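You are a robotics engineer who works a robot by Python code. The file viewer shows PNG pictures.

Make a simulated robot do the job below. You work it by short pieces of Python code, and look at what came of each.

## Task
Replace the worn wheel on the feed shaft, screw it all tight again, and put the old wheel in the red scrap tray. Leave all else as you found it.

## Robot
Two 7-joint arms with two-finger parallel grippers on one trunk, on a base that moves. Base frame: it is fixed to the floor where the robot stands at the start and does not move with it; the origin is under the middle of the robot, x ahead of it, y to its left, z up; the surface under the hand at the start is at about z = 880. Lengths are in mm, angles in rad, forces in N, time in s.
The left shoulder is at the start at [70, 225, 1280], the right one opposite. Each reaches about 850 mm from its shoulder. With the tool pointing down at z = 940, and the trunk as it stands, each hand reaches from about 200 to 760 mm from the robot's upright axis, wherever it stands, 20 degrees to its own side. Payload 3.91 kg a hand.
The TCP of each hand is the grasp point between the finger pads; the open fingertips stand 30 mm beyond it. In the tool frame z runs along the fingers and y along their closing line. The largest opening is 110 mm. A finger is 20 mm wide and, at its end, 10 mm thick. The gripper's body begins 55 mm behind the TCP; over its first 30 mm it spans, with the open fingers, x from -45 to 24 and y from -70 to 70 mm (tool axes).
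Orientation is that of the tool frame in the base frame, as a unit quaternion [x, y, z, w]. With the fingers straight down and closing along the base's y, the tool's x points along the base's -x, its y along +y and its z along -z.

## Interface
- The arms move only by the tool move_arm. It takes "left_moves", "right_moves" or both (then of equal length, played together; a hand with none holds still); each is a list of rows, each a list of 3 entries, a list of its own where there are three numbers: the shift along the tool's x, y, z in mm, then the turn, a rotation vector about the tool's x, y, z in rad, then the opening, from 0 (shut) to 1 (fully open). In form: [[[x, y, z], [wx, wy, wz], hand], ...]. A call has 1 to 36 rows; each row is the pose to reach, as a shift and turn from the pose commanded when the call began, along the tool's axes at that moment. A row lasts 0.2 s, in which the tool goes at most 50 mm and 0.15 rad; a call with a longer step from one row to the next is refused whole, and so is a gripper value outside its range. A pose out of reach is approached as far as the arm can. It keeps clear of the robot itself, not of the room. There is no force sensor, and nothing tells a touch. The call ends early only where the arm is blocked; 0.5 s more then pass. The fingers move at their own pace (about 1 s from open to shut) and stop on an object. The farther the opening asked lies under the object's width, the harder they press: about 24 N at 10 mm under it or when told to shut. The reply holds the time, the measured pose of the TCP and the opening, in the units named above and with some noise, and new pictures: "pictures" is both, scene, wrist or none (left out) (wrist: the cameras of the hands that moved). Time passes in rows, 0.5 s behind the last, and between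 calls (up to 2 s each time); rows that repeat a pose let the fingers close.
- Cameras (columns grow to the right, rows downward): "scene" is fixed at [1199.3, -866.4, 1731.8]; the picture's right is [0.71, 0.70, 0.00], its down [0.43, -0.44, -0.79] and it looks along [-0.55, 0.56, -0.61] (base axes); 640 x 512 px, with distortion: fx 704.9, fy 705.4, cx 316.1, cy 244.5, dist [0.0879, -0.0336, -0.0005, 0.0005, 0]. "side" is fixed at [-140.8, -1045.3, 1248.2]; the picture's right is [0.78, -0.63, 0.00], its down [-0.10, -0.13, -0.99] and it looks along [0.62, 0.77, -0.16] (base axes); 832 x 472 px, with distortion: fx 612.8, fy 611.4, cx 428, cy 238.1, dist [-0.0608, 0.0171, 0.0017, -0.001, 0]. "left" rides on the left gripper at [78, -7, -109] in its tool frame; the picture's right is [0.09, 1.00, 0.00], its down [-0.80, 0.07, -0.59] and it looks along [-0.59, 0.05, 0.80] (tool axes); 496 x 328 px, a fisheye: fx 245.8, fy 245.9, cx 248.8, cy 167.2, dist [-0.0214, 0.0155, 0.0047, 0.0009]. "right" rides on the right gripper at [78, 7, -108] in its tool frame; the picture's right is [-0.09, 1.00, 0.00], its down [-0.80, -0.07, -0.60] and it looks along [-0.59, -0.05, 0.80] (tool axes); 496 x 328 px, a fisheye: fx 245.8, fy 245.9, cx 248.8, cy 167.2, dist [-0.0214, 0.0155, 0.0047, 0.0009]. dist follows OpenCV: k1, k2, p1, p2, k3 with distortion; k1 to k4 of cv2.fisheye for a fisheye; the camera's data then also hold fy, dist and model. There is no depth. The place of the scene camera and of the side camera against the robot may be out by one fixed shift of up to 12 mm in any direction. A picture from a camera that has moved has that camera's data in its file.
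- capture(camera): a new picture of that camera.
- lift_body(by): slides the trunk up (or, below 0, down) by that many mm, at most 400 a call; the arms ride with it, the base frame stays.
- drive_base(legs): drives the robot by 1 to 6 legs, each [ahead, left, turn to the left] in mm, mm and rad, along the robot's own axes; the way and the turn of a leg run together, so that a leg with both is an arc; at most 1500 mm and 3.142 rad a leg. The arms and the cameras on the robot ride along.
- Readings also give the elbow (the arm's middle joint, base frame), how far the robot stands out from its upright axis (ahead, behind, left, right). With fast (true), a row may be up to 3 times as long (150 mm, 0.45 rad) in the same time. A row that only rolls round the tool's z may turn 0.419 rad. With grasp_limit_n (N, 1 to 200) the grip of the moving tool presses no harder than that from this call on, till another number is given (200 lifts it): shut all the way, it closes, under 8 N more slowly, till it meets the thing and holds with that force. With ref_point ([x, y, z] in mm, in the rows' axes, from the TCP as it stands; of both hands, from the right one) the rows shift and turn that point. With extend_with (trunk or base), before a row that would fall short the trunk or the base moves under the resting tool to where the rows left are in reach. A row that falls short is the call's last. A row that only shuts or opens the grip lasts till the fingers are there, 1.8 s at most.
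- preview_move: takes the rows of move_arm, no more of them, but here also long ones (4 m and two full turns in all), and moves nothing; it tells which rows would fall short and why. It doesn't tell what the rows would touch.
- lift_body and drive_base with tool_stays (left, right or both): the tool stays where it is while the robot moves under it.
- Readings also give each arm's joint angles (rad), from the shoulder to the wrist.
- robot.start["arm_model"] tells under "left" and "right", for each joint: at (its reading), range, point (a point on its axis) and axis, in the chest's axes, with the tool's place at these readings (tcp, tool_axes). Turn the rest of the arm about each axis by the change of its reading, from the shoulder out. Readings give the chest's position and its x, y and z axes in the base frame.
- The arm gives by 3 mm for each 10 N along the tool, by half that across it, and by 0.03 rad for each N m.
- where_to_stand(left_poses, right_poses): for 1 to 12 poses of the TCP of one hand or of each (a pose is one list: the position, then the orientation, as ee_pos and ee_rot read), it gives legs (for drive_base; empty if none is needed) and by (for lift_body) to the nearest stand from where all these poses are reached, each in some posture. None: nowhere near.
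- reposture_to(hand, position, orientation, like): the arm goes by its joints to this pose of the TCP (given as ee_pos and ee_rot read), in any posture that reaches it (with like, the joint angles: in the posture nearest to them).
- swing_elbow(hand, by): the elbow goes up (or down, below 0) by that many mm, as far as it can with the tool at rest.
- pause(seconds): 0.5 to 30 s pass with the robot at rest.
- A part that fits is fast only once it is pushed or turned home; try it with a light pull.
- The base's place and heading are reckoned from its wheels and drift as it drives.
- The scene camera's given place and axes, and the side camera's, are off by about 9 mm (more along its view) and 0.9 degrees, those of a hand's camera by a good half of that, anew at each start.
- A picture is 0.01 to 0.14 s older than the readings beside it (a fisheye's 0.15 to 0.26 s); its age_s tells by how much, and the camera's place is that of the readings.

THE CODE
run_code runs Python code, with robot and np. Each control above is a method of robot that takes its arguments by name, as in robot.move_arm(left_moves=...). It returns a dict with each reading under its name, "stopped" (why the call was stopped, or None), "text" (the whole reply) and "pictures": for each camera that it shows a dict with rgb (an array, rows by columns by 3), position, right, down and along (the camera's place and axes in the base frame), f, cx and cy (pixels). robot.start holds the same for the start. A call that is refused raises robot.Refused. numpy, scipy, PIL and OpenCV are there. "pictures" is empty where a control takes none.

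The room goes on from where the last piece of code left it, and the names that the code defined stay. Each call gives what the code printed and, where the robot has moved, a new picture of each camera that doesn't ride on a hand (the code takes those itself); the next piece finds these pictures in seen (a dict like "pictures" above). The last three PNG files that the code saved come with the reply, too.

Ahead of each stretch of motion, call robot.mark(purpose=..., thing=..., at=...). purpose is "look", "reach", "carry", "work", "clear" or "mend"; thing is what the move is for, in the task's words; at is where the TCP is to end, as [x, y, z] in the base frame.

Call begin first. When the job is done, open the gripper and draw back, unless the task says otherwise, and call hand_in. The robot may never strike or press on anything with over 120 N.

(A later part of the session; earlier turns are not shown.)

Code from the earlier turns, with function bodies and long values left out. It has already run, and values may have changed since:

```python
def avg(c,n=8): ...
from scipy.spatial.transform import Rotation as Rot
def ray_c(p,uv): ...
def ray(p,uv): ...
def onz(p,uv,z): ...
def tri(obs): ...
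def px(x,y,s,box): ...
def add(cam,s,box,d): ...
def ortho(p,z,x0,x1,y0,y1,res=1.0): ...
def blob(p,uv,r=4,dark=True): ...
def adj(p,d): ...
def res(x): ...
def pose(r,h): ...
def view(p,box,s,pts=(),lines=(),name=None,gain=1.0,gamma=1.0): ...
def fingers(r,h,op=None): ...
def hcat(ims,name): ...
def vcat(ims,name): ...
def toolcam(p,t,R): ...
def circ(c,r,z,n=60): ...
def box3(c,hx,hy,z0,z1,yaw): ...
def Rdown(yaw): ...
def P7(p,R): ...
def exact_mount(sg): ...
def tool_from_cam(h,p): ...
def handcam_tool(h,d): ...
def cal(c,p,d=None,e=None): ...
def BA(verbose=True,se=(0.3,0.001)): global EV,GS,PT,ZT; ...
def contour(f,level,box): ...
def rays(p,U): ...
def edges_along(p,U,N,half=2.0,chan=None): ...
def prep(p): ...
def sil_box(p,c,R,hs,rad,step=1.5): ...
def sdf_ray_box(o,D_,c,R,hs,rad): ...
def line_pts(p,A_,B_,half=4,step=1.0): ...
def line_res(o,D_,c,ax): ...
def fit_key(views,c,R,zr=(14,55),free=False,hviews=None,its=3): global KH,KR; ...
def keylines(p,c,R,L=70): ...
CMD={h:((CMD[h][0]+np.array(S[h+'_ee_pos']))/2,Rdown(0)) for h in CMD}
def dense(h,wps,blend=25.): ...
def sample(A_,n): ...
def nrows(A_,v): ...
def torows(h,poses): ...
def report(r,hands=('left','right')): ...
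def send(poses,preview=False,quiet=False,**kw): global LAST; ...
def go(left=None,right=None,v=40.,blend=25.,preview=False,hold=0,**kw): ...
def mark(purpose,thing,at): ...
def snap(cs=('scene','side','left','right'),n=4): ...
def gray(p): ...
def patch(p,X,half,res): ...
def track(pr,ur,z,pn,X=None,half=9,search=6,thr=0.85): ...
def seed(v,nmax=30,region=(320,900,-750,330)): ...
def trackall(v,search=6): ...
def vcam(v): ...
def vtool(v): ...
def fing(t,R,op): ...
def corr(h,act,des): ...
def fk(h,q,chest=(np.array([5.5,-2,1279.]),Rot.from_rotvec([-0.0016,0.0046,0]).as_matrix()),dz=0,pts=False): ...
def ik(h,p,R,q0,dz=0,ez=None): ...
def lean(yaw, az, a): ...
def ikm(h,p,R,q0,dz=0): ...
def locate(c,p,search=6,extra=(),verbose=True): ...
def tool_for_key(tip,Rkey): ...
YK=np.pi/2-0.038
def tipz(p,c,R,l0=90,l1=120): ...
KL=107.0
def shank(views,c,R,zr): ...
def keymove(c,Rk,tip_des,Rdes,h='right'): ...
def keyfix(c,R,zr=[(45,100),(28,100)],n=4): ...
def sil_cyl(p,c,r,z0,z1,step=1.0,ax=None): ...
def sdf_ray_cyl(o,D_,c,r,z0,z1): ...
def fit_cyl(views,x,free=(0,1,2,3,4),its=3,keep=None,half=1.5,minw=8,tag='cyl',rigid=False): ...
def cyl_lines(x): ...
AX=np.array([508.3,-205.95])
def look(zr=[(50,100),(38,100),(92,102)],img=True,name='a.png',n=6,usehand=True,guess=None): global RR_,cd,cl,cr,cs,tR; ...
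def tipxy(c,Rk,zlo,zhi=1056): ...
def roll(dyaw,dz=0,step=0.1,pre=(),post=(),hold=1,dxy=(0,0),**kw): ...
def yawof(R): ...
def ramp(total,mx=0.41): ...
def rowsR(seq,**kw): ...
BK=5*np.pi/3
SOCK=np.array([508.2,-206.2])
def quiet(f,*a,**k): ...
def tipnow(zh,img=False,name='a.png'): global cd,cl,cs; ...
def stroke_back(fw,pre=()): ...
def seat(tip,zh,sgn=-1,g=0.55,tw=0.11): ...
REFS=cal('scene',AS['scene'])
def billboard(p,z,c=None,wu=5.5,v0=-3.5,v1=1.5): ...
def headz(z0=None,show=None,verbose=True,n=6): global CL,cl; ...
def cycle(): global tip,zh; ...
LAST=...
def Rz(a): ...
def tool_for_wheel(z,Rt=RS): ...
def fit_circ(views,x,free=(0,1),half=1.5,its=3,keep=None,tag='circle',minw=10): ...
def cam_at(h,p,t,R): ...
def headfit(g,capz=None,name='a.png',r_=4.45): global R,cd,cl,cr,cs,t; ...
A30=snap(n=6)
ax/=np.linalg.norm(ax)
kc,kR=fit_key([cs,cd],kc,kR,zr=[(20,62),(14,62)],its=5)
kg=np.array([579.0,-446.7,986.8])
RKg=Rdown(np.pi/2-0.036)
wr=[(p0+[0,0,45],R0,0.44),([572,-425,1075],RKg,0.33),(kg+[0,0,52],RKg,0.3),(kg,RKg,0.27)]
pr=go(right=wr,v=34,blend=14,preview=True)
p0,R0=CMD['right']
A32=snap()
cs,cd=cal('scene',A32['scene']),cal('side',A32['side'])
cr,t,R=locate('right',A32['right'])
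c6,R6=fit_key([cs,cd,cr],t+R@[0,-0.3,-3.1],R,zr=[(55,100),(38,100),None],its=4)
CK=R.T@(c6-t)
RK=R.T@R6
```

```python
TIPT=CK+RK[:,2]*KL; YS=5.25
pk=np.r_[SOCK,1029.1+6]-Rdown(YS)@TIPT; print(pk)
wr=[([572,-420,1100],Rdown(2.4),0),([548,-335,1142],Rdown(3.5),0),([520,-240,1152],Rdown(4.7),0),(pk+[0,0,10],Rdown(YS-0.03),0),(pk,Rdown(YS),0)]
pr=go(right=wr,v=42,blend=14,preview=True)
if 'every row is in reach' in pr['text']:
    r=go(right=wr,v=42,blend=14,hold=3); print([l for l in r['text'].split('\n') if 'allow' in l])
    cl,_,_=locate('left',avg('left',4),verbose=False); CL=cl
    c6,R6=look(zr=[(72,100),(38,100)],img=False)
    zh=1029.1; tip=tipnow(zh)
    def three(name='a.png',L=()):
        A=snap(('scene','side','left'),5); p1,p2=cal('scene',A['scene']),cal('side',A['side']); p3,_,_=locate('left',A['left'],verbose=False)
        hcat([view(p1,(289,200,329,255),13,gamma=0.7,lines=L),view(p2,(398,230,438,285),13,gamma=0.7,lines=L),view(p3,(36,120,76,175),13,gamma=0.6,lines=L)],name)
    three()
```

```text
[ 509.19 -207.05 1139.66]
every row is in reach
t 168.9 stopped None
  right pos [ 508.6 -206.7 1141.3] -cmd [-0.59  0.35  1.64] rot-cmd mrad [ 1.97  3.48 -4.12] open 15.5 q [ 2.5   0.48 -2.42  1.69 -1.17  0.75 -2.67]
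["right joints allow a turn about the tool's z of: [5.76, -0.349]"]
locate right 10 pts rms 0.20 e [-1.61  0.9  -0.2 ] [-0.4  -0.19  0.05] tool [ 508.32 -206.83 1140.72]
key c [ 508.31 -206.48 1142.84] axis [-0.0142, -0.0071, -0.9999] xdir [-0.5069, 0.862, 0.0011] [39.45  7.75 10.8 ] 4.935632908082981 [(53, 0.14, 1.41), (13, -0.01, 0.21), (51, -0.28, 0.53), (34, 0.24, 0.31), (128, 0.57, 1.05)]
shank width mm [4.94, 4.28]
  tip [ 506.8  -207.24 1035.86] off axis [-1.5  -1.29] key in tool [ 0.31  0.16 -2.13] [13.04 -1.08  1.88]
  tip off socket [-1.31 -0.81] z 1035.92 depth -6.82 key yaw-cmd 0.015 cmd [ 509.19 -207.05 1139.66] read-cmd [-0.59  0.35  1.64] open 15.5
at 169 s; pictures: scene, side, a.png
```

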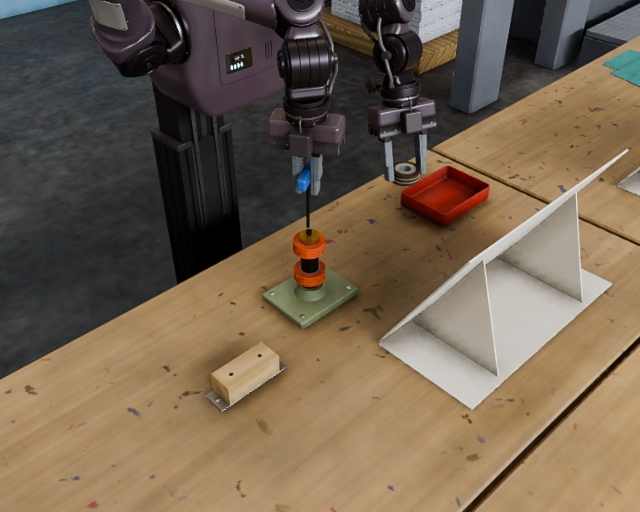

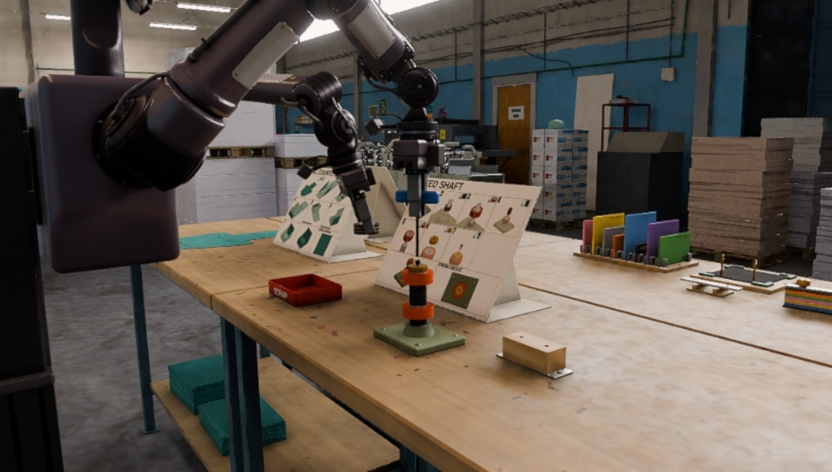

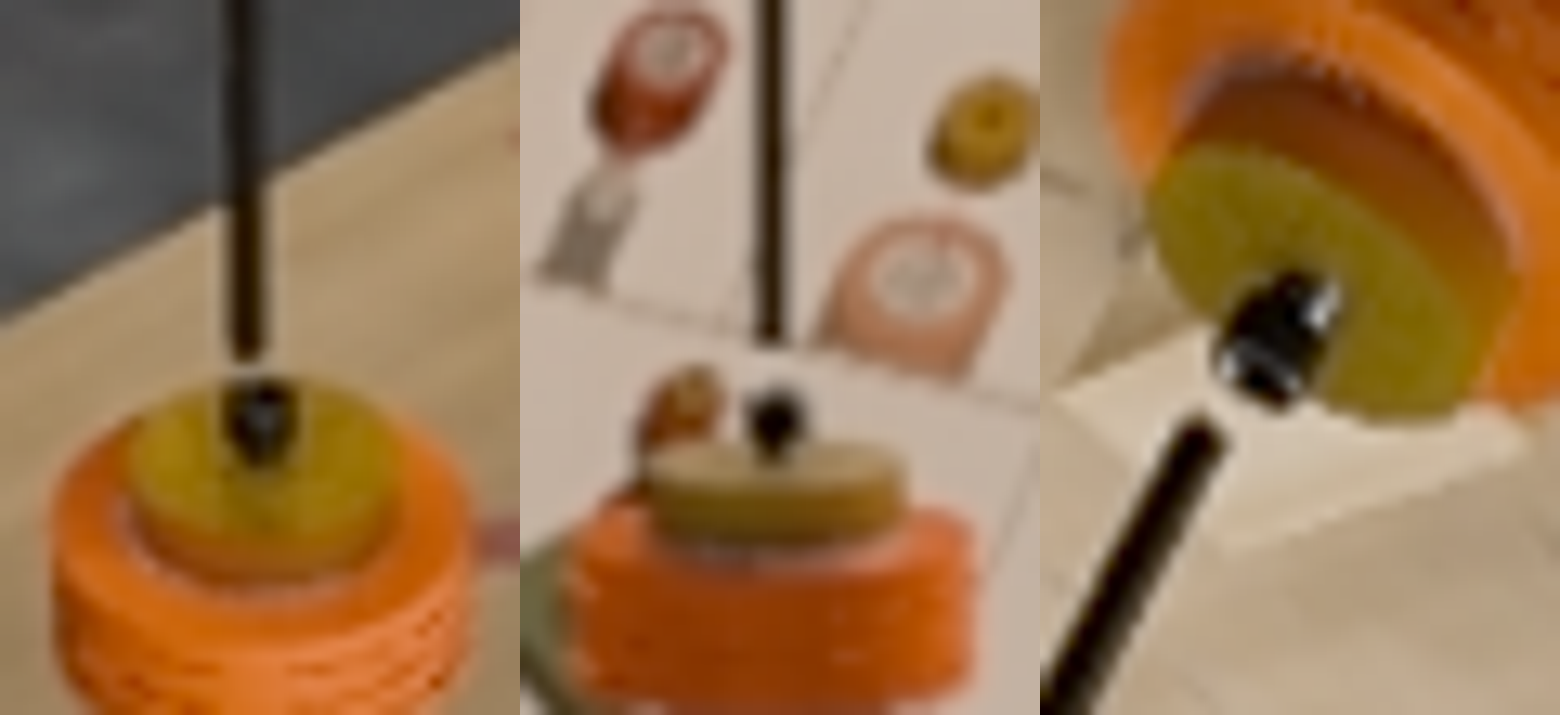

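```python
r=rowsR([(1.0,0.6,-1,0),(1.0,0.6,-3,0),(1.0,0.6,-4.6,0),(1.0,0.6,-4.6,0),(1.0,0.6,-4.6,0)],quiet=True)
tip=tipnow(zh); three()
```

```text
tip off socket [0.24 0.03] z 1030.64 depth -1.54 key yaw-cmd -0.016 cmd [ 510.19 -206.45 1135.06] read-cmd [ 0.01 -0.75  0.24] open 15.5
at 170 s; pictures: scene, side, a.png
```

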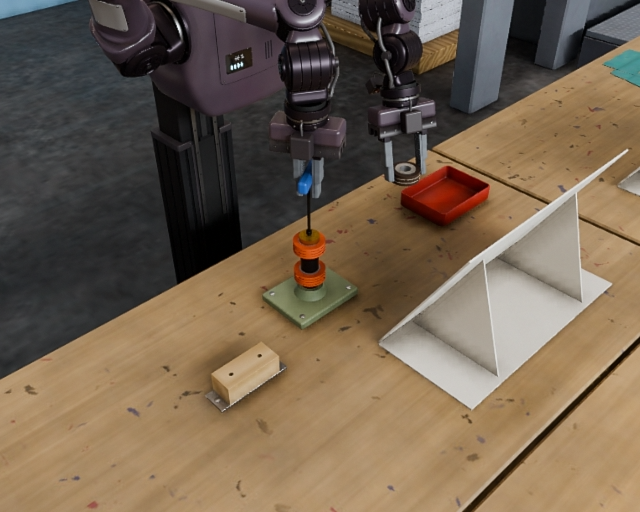

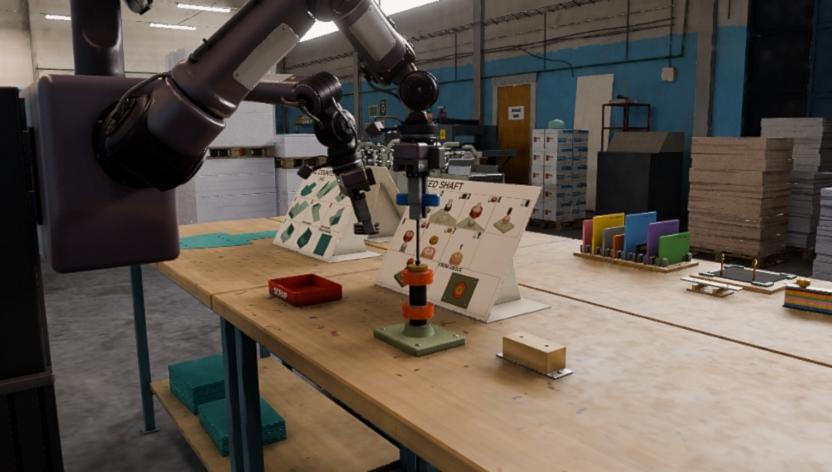

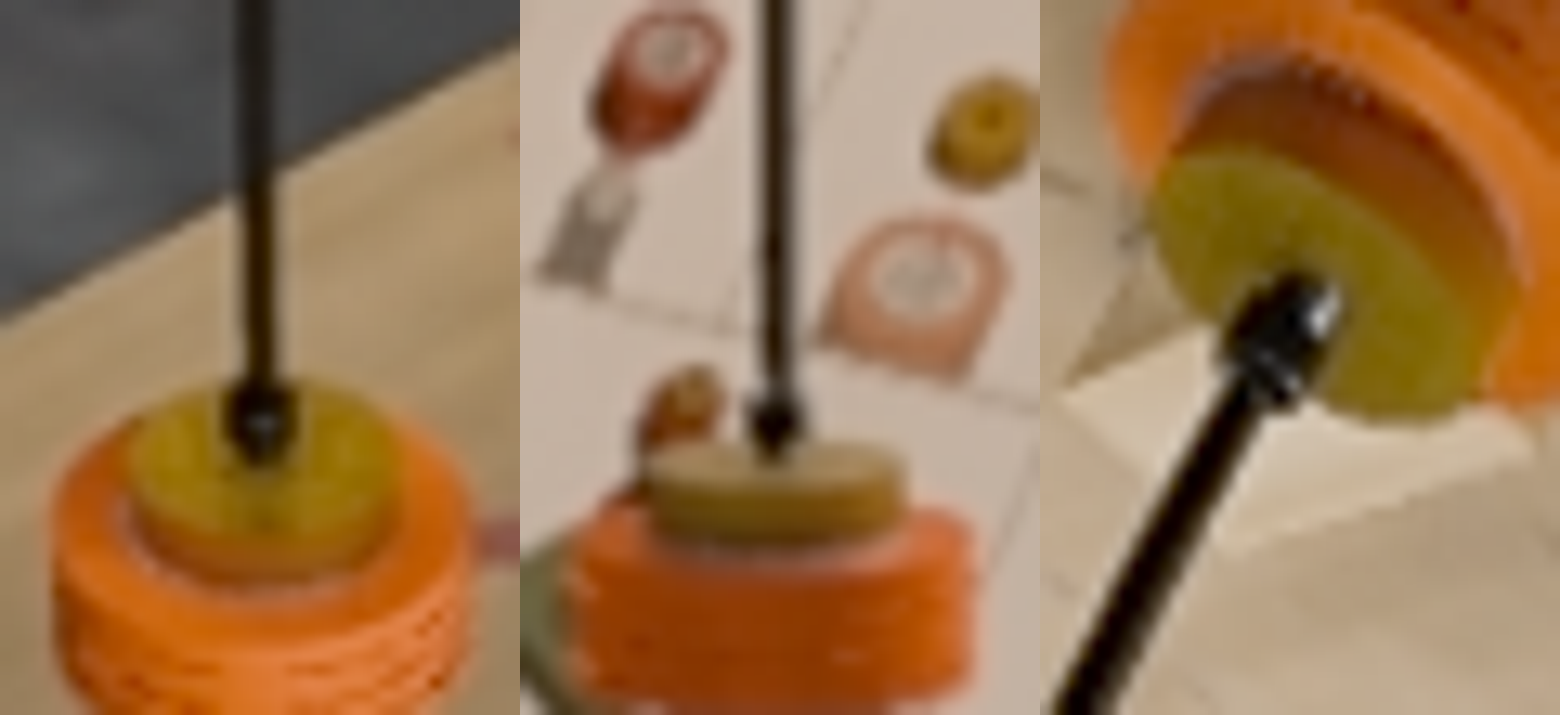

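```python
ECC=np.array([0.3,-0.8,0])
def about_tip(seq,e=None):
    """seq of (dz,dyaw): turn about the key's tip rather than the hand's axis"""
    e=ECC if e is None else e; R0=CMD['right'][1]; out=[]
    for z,y in seq:
        d=R0@e-R0@Rot.from_rotvec([0,0,-y]).as_matrix()@e; out.append((d[0],d[1],z,y))
    return out
mark('work','screw (tighten)',CMD['right'][0]-[0,0,8])
seq=[(-1.5,0),(-3.2,0),(-4.5,-0.03)]+[(-4.8,-y) for y in np.linspace(0.13,1.15,10)]+[(-4.8,-1.15)]
r=rowsR(about_tip(seq),quiet=True)
tip=tipnow(zh); three()
```

```text
tip off socket [ 0.14 -0.15] z 1026.58 depth 2.52 key yaw-cmd 0.016 cmd [ 509.83 -207.3  1130.26] read-cmd [-0.03  0.1   0.44] open 15.5
at 173 s; pictures: scene, side, a.png
```

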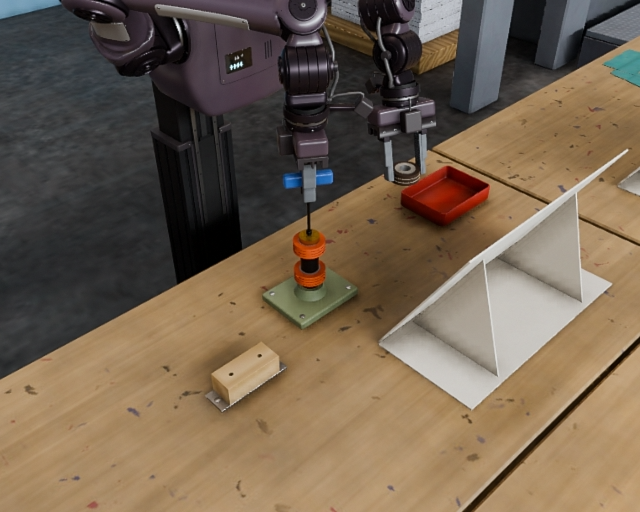

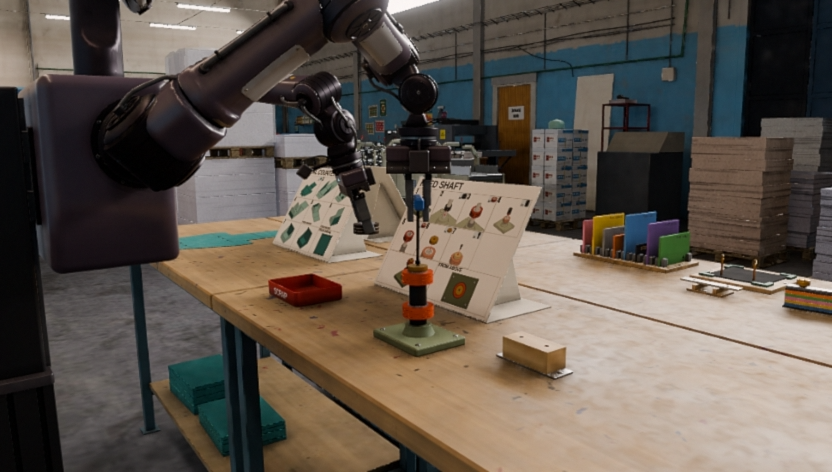

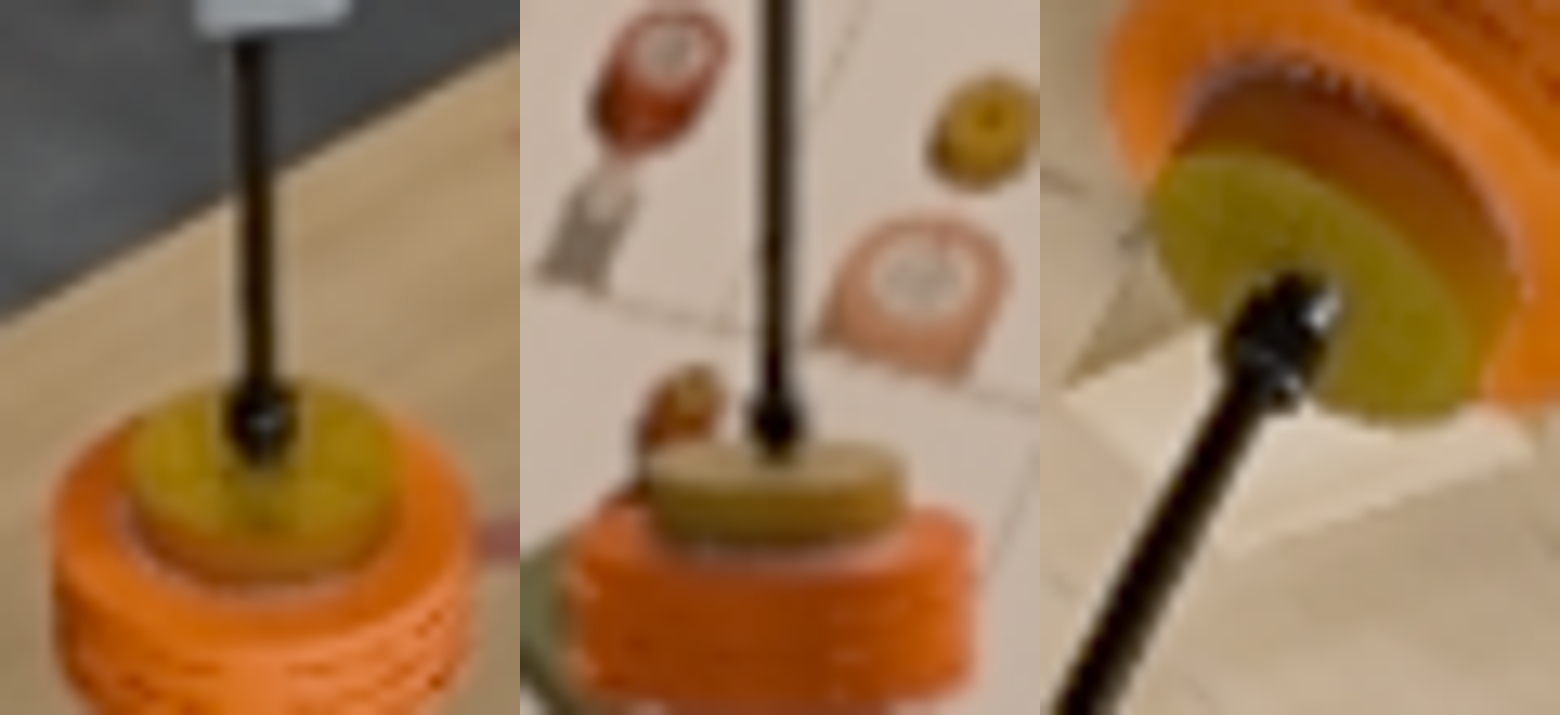

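```python
n=31; seq=[(-0.8-1.2*min(1,(i+1)/n*1.5),-4.4*(i+1)/n) for i in range(n)]
r=rowsR(about_tip(seq)+about_tip(seq)[-1:],quiet=True); print([l for l in r['text'].split('\n') if 'allow' in l],r['right_joint angles'])
z=headz(); tip=tipnow(zh-0.6); three()
```

```text
["right joints allow a turn about the tool's z of: [0.175, -5.934]"] [2.351, 0.572, -2.215, 1.655, -1.358, 0.618, 2.808]
  head z (left, scene) [(1032.1, 0.54), (1028.35, 0.91)]
  tip off socket [-0.17  0.09] z 1025.43 depth 3.07 key yaw-cmd 0.047 cmd [ 509.87 -205.92 1128.26] read-cmd [-0.87  1.12  1.84] open 15.5
at 180 s; pictures: scene, side, a.png
```

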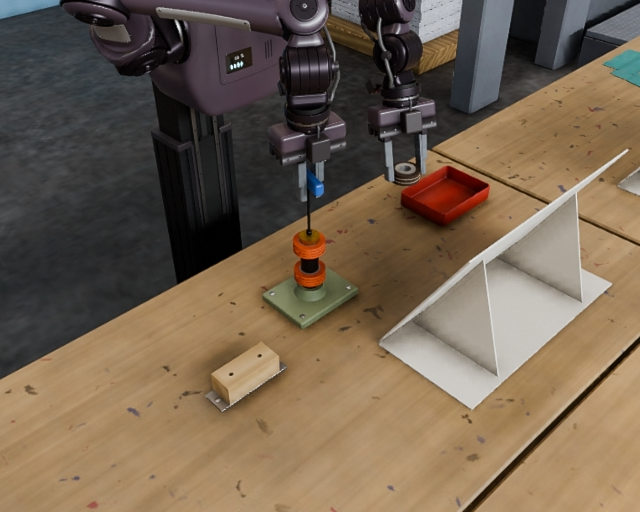

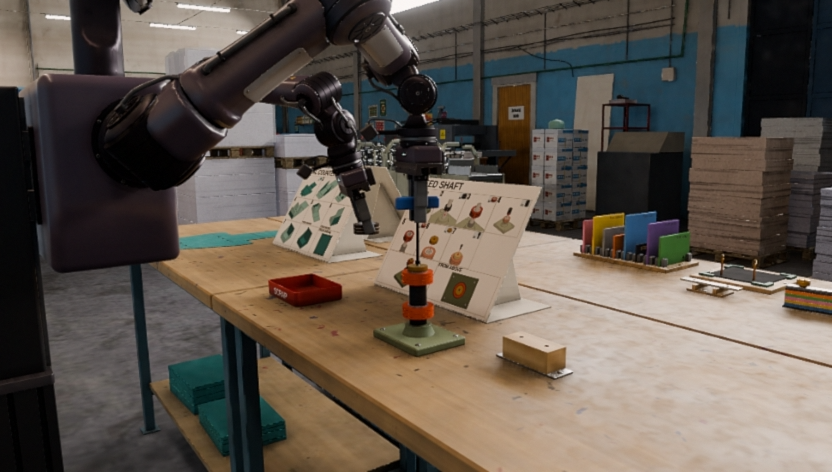

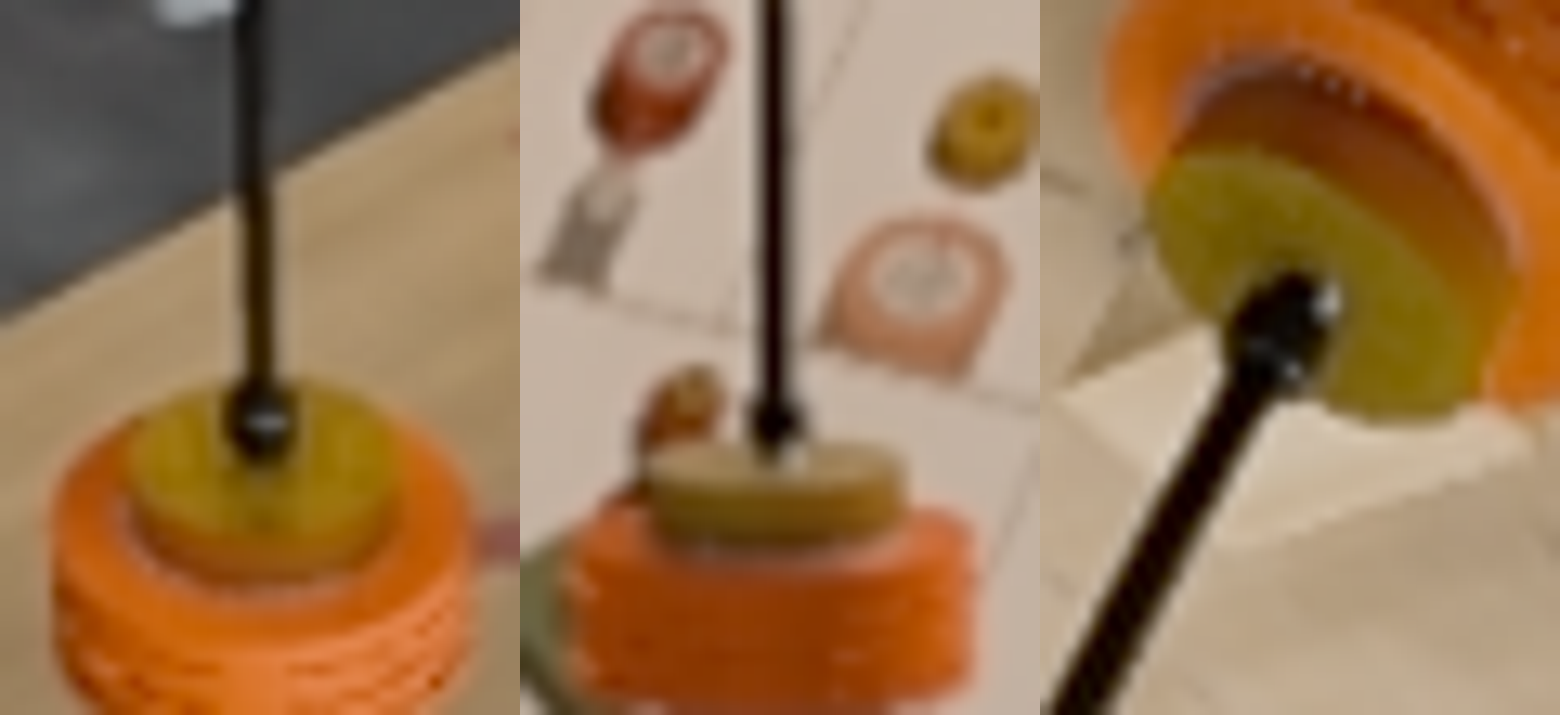

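```python
zh=1028.35; TZ=[1029.1,1028.35]
def headz2():
    ps=cal('scene',avg('scene',8)); zs=np.arange(1023,1032,0.05); kw=dict(v0=-6,v1=2)
    a=billboard(REFS,1025.2,**kw); sc=[np.corrcoef(a,billboard(ps,z,**kw))[0,1] for z in zs]
    print('  head z %.2f (match %.2f)'%(zs[np.argmax(sc)],max(sc))); return round(float(zs[np.argmax(sc)]),2)
def back_cw():
    up=zh+104.4+3.2-CMD['right'][0][2]
    seq=[(0,0,up*0.25,0.08),(0,0,up*0.7,0.12),(0,0,up,0.12),(0,0,up,0.12)]+[(0,0,up,0.12+s) for s in ramp(BK+0.03)]
    rowsR(seq,quiet=True)
def seat_cw(tip,g=0.55,tw=0.11):
    d=(SOCK-tip[:2])*g; zc=zh+99.9-CMD['right'][0][2]
    rowsR([(d[0],d[1],zc*0.15,0),(d[0],d[1],zc*0.5,0),(d[0],d[1],zc*0.85,tw*0.3),(d[0],d[1],zc,tw*0.7),(d[0],d[1],zc,tw)],quiet=True)
    return tipnow(zh)
def yawerr():
    return float(Rot.from_matrix(CMD['right'][1].T@pose(LAST,'right')[1]).as_rotvec()[2])
def cycle_cw(fw=5.5):
    global zh,tip
    back_cw(); zh=headz2(); TZ.append(zh); tip=tipnow(zh)
    tip=seat_cw(tip)
    if not(zh-tip[2]>2 or np.linalg.norm(tip[:2]-SOCK)<0.6): print('not seated'); return False
    rowsR([(0,0,0,s) for s in ramp(-fw)],quiet=True); zh-=fw/6.283*0.93
    print('  stroke end: lag %.3f'%-yawerr(),'open',LAST['right_opening'],'j7',LAST['right_joint angles'][6]); tip=tipnow(zh)
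    return not LAST['stopped']
cycle_cw(); headz2(); three(); print(TZ,yawof(CMD['right'][1]))
```

```text
head z 1028.30 (match 0.91)
  tip off socket [-0.01  0.74] z 1031.27 depth -2.97 key yaw-cmd -0.008 cmd [ 509.87 -205.92 1135.95] read-cmd [ 0.23 -0.88 -0.85] open 15.5
  tip off socket [1.71 0.25] z 1028.89 depth -0.59 key yaw-cmd 0.022 cmd [ 509.88 -206.33 1128.2 ] read-cmd [2.22 0.93 5.1 ] open 15.5
not seated
  head z 1028.20 (match 0.90)
[1029.1, 1028.35, 1028.3] -1.0871975511965961
at 185 s; pictures: scene, side, a.png
```

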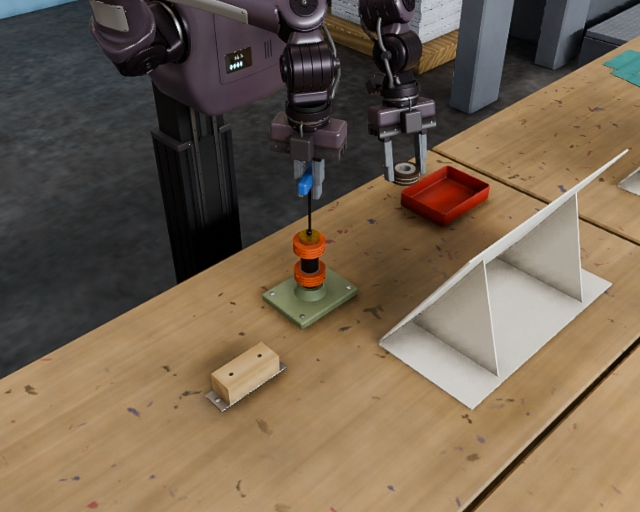

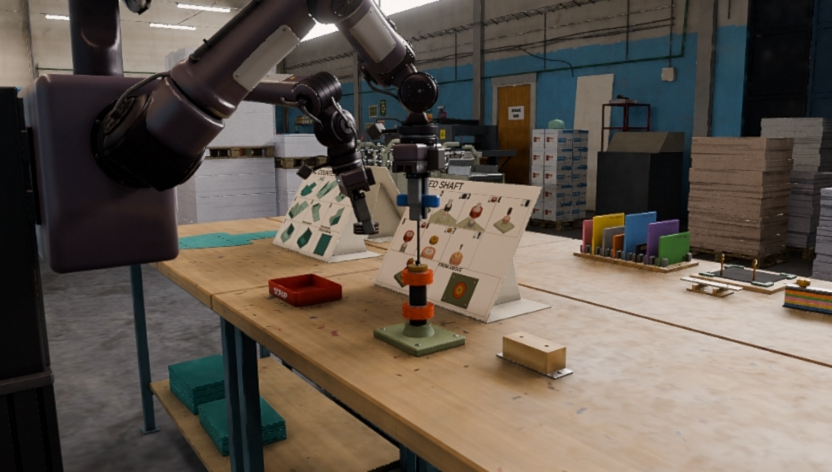

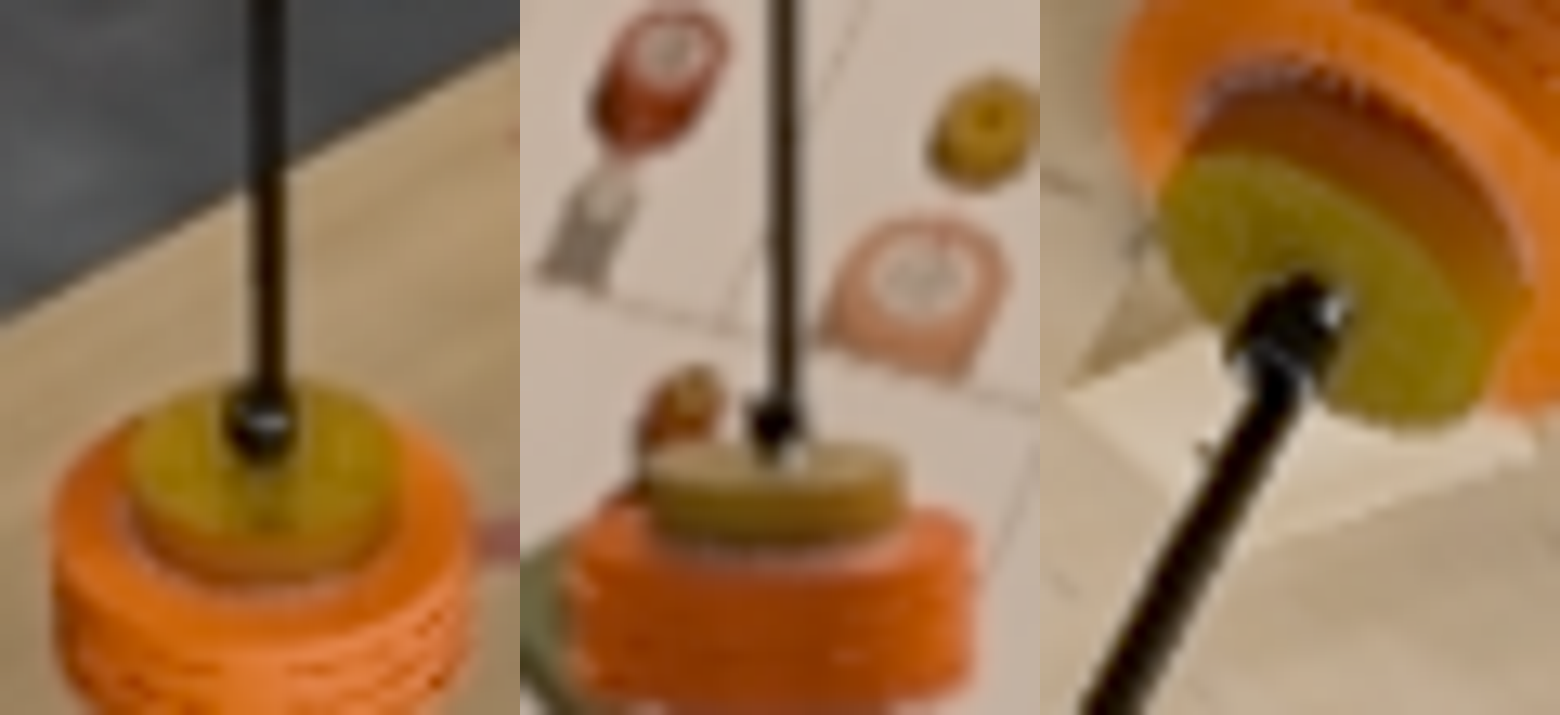

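```python
r=rowsR([(0,0,3,0),(-0.4,0,5.6,0),(-0.8,-0.1,5.8,0),(-0.8,-0.1,5.8,0),(-0.8,-0.1,5.8,0)],quiet=True)
tip=tipnow(zh)
if np.linalg.norm(tip[:2]-SOCK)<1.0:
    d=(SOCK-tip[:2])*0.6
    r=rowsR([(d[0],d[1],-0.8,0),(d[0],d[1],-2.3,0),(d[0],d[1],-4,-0.05),(d[0],d[1],-5.6,-0.1),(d[0],d[1],-5.8,-0.15)],quiet=True)
    tip=tipnow(zh)
three()
```

```text
tip off socket [-0.13  0.75] z 1029.14 depth -0.84 key yaw-cmd 0.019 cmd [ 509.08 -206.43 1134.  ] read-cmd [ 0.62  0.73 -0.3 ] open 15.5
  tip off socket [-0.1   0.16] z 1025.26 depth 3.04 key yaw-cmd -0.011 cmd [ 509.16 -206.88 1128.2 ] read-cmd [0.94 0.78 1.6 ] open 15.5
at 187 s; pictures: scene, side, a.png
```

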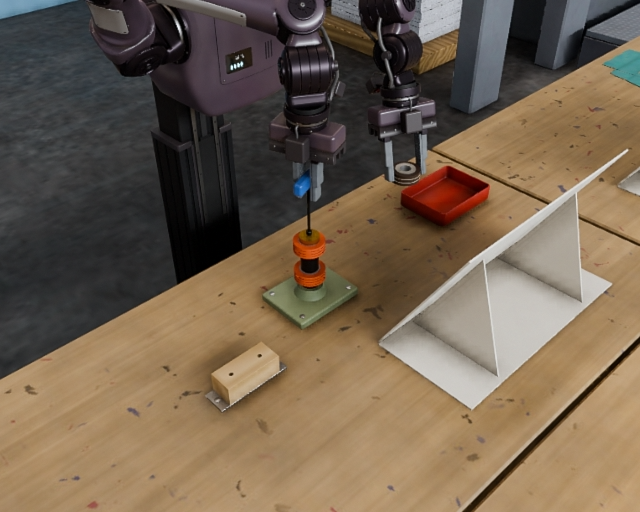

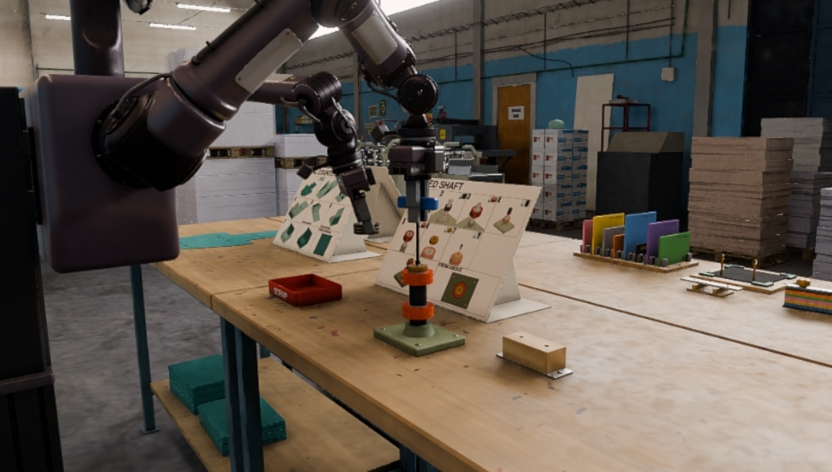

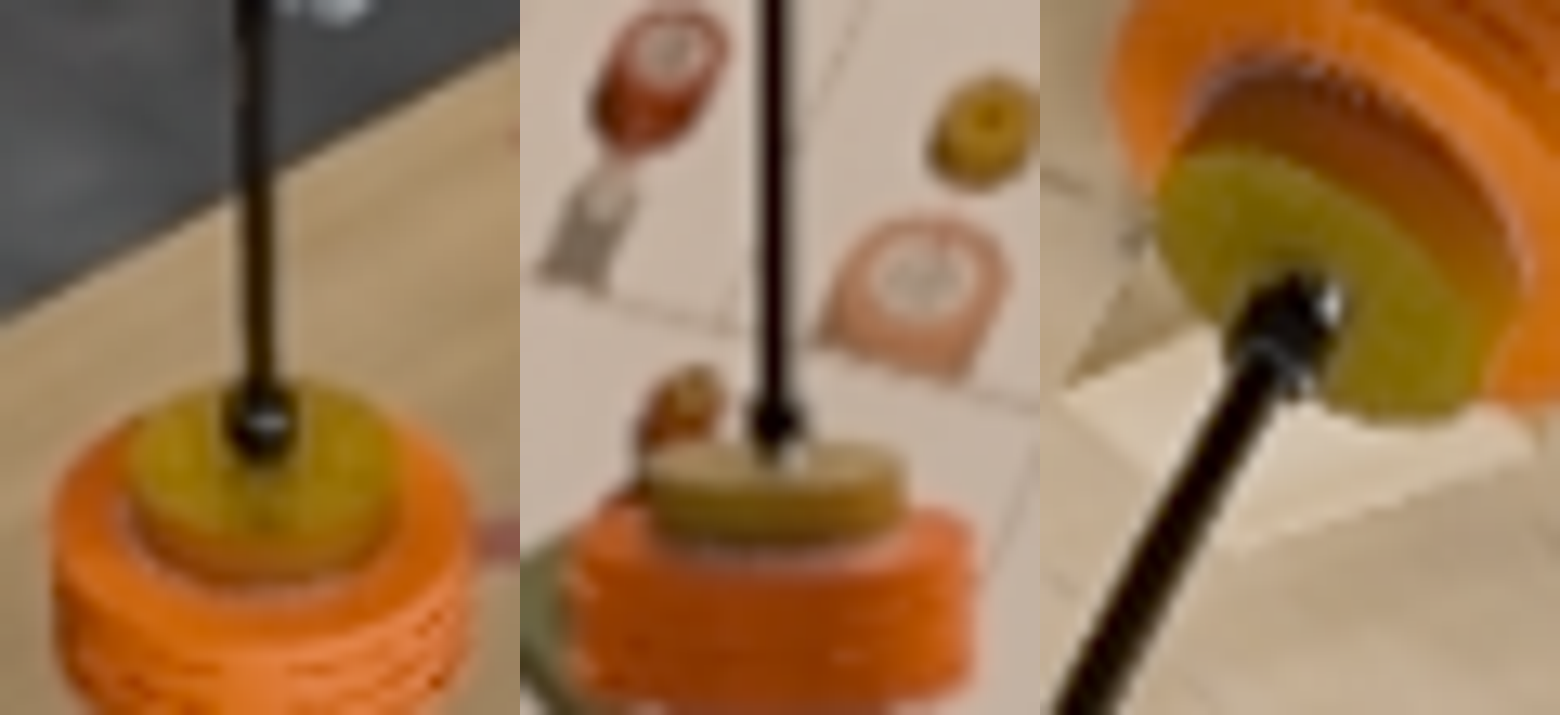

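```python
def stroke_cw(fw):
    global zh,tip
    rowsR([(0,0,0,s) for s in ramp(-fw)],quiet=True); zh-=fw/6.283*0.93
    print('  stroke end: lag %.3f'%-yawerr(),'open',LAST['right_opening'],'j7',LAST['right_joint angles'][6],'yaw %.3f'%yawof(CMD['right'][1])); tip=tipnow(zh)
def back_cw():
    up=zh+104.4+2.8-CMD['right'][0][2]
    seq=[(0,0,up*0.25,0.08),(0,0,up*0.7,0.12),(0,0,up,0.12),(0,0,up,0.12)]+[(0,0,up,0.12+s) for s in ramp(BK+0.03)]
    seq+=[(0,0,up-1.5,seq[-1][3])]*3
    rowsR(seq,quiet=True)
def reseat():
    global zh,tip
    back_cw(); zh=headz2(); TZ.append(zh); tip=tipnow(zh)
    e=SOCK-tip[:2]; d=e*0.65; zc=zh+99.9-CMD['right'][0][2]
    rowsR([(d[0],d[1],zc*0.1,0),(d[0],d[1],zc*0.35,0),(d[0],d[1],zc*0.7,0.03),(d[0],d[1],zc,0.08),(d[0],d[1],zc,0.11)],quiet=True)
    tip=tipnow(zh)
    return zh-tip[2]>2 or np.linalg.norm(tip[:2]-SOCK)<0.6
stroke_cw(5.35)
if reseat(): stroke_cw(5.5)
headz2(); three(); print(TZ)
```

```text
stroke end: lag -0.003 open 15.5 j7 2.815 yaw -0.304
  tip off socket [-0.39 -0.2 ] z 1023.90 depth 3.60 key yaw-cmd 0.016 cmd [ 509.16 -206.88 1128.2 ] read-cmd [0.94 0.78 1.2 ] open 15.5
  head z 1027.15 (match 0.97)
  tip off socket [ 0.82 -0.35] z 1028.75 depth -1.60 key yaw-cmd -0.030 cmd [ 509.16 -206.88 1133.21] read-cmd [-0.96  0.08  0.59] open 15.5
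  tip off socket [-0.25  0.01] z 1024.22 depth 2.93 key yaw-cmd 0.025 cmd [ 508.63 -206.65 1127.05] read-cmd [ 0.97 -0.15  1.85] open 15.5
  stroke end: lag -0.005 open 15.5 j7 2.819 yaw -0.308
  tip off socket [-0.41 -0.16] z 1023.37 depth 2.97 key yaw-cmd 0.031 cmd [ 508.63 -206.65 1127.05] read-cmd [ 0.57 -0.45  1.65] open 15.5
  head z 1026.50 (match 0.97)
[1029.1, 1028.35, 1028.3, 1027.15]
at 200 s; pictures: scene, side, a.png
```

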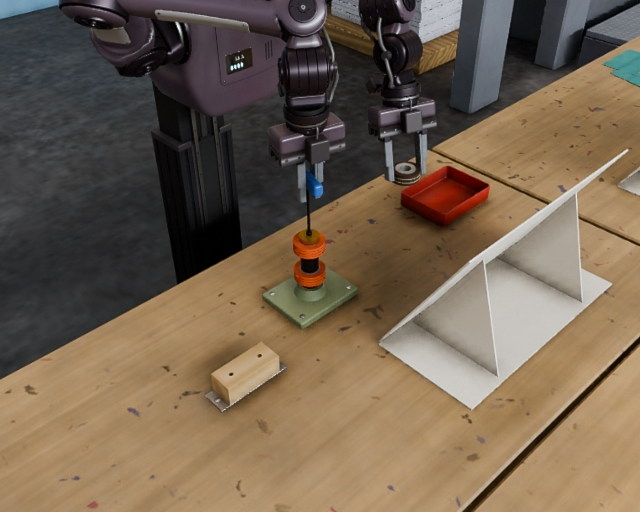

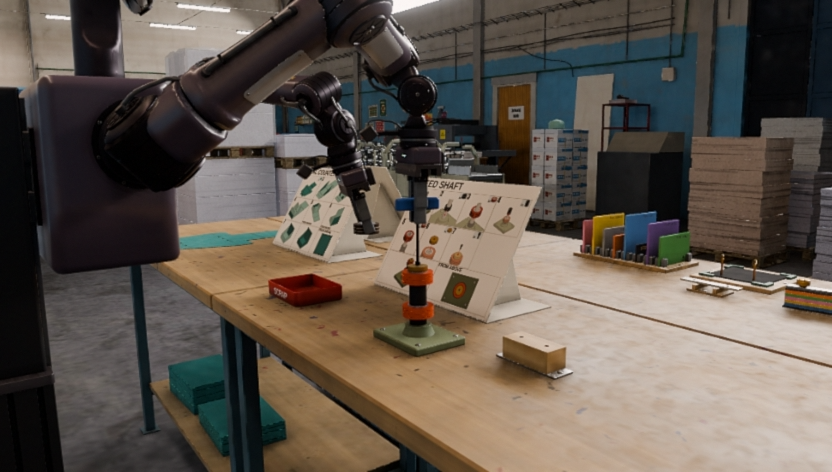

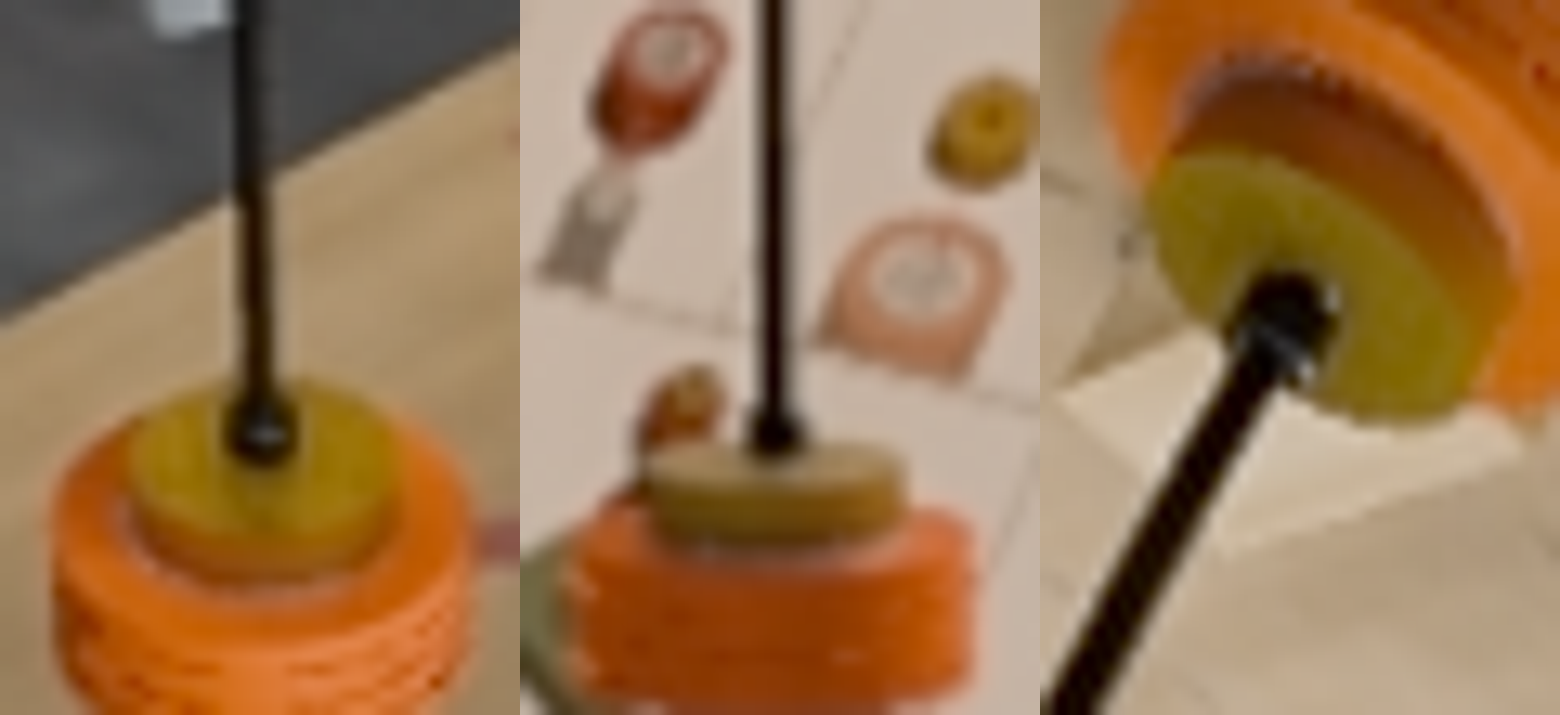

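```python
zh=1026.45
if reseat():
    stroke_cw(5.5)
    ok=LAST['right_opening']<16 and reseat(); print('seated',ok)
three(); print(TZ)
```

```text
head z 1026.50 (match 0.97)
  tip off socket [0.3  0.07] z 1028.16 depth -1.66 key yaw-cmd -0.002 cmd [ 508.63 -206.65 1132.15] read-cmd [1.77 0.95 0.75] open 15.5
  tip off socket [-0.3   0.15] z 1023.56 depth 2.94 key yaw-cmd 0.035 cmd [ 508.43 -206.7  1126.4 ] read-cmd [0.07 0.4  3.  ] open 15.5
  stroke end: lag 0.001 open 15.5 j7 2.824 yaw -0.312
  tip off socket [-0.48 -0.12] z 1022.40 depth 3.28 key yaw-cmd 0.011 cmd [ 508.43 -206.7  1126.4 ] read-cmd [ 1.37 -0.3  -0.5 ] open 15.5
  head z 1025.85 (match 0.97)
  tip off socket [0.05 0.72] z 1026.78 depth -0.93 key yaw-cmd -0.027 cmd [ 508.43 -206.7  1131.39] read-cmd [ 1.77 -0.   -0.29] open 15.5
  tip off socket [-0.32 -0.02] z 1022.20 depth 3.65 key yaw-cmd 0.029 cmd [ 508.4  -207.16 1125.75] read-cmd [ 1.4  -0.44  1.45] open 15.5
seated True
[1029.1, 1028.35, 1028.3, 1027.15, 1026.5, 1025.85]
at 214 s; pictures: scene, side, a.png
```

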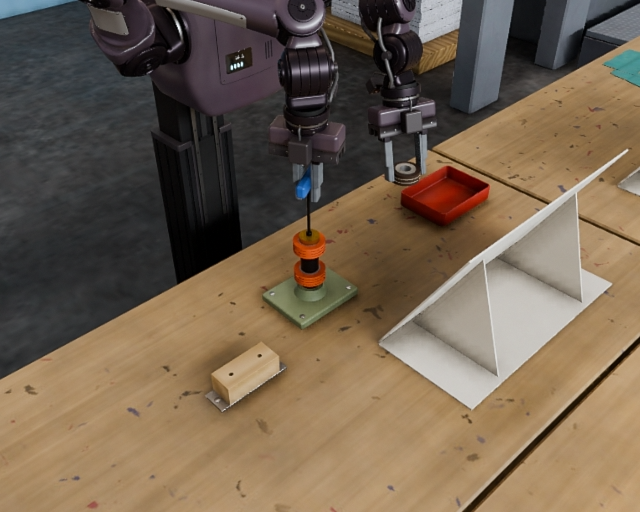

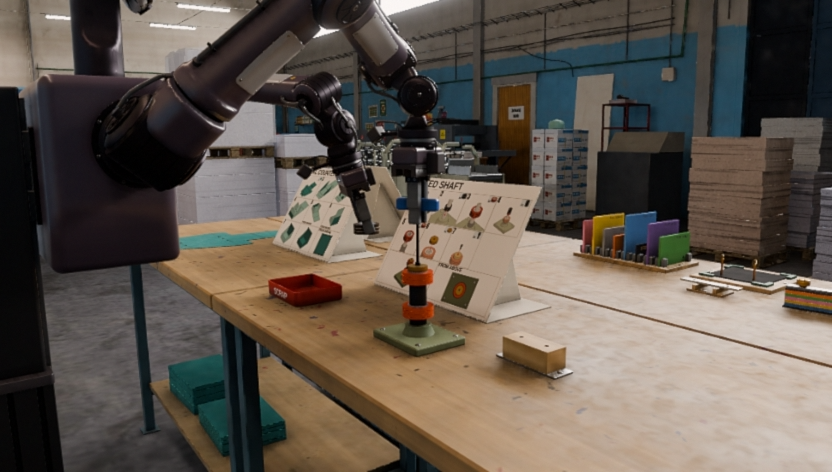

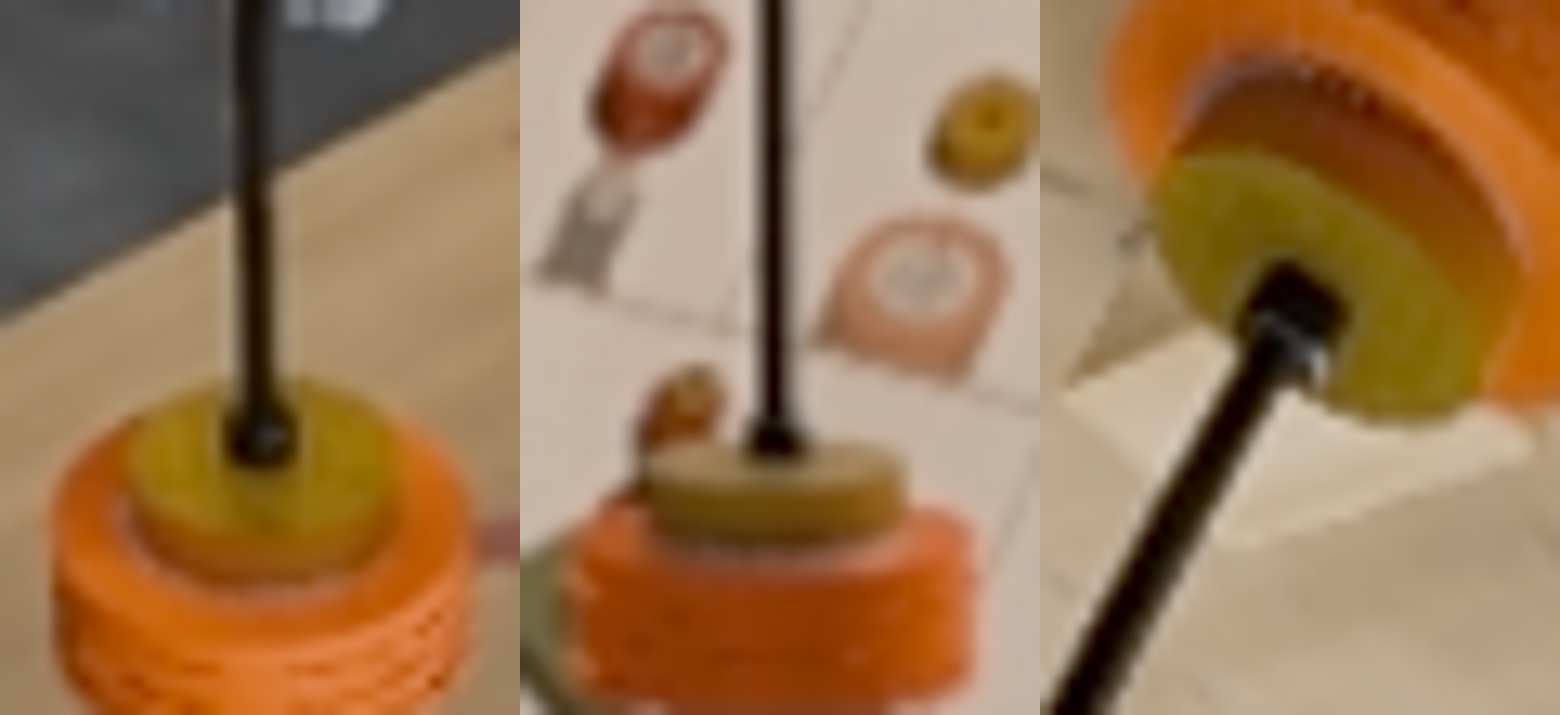

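```python
import inspect
print(ramp(-2.6)); print(zh, headz2(), yawerr(), TZ)
tip=tipnow(zh,img=True)
```

```text
[-0.19 -0.56 -0.93 -1.3  -1.67 -2.04 -2.41 -2.6 ]
  head z 1025.80 (match 0.97)
1025.85 1025.8 -0.0009030158676205956 [1029.1, 1028.35, 1028.3, 1027.15, 1026.5, 1025.85]
  tip off socket [-0.32 -0.02] z 1022.14 depth 3.71 key yaw-cmd 0.029 cmd [ 508.4  -207.16 1125.75] read-cmd [ 1.4  -0.44  1.45] open 15.5
at 214 s; pictures: a.png
```

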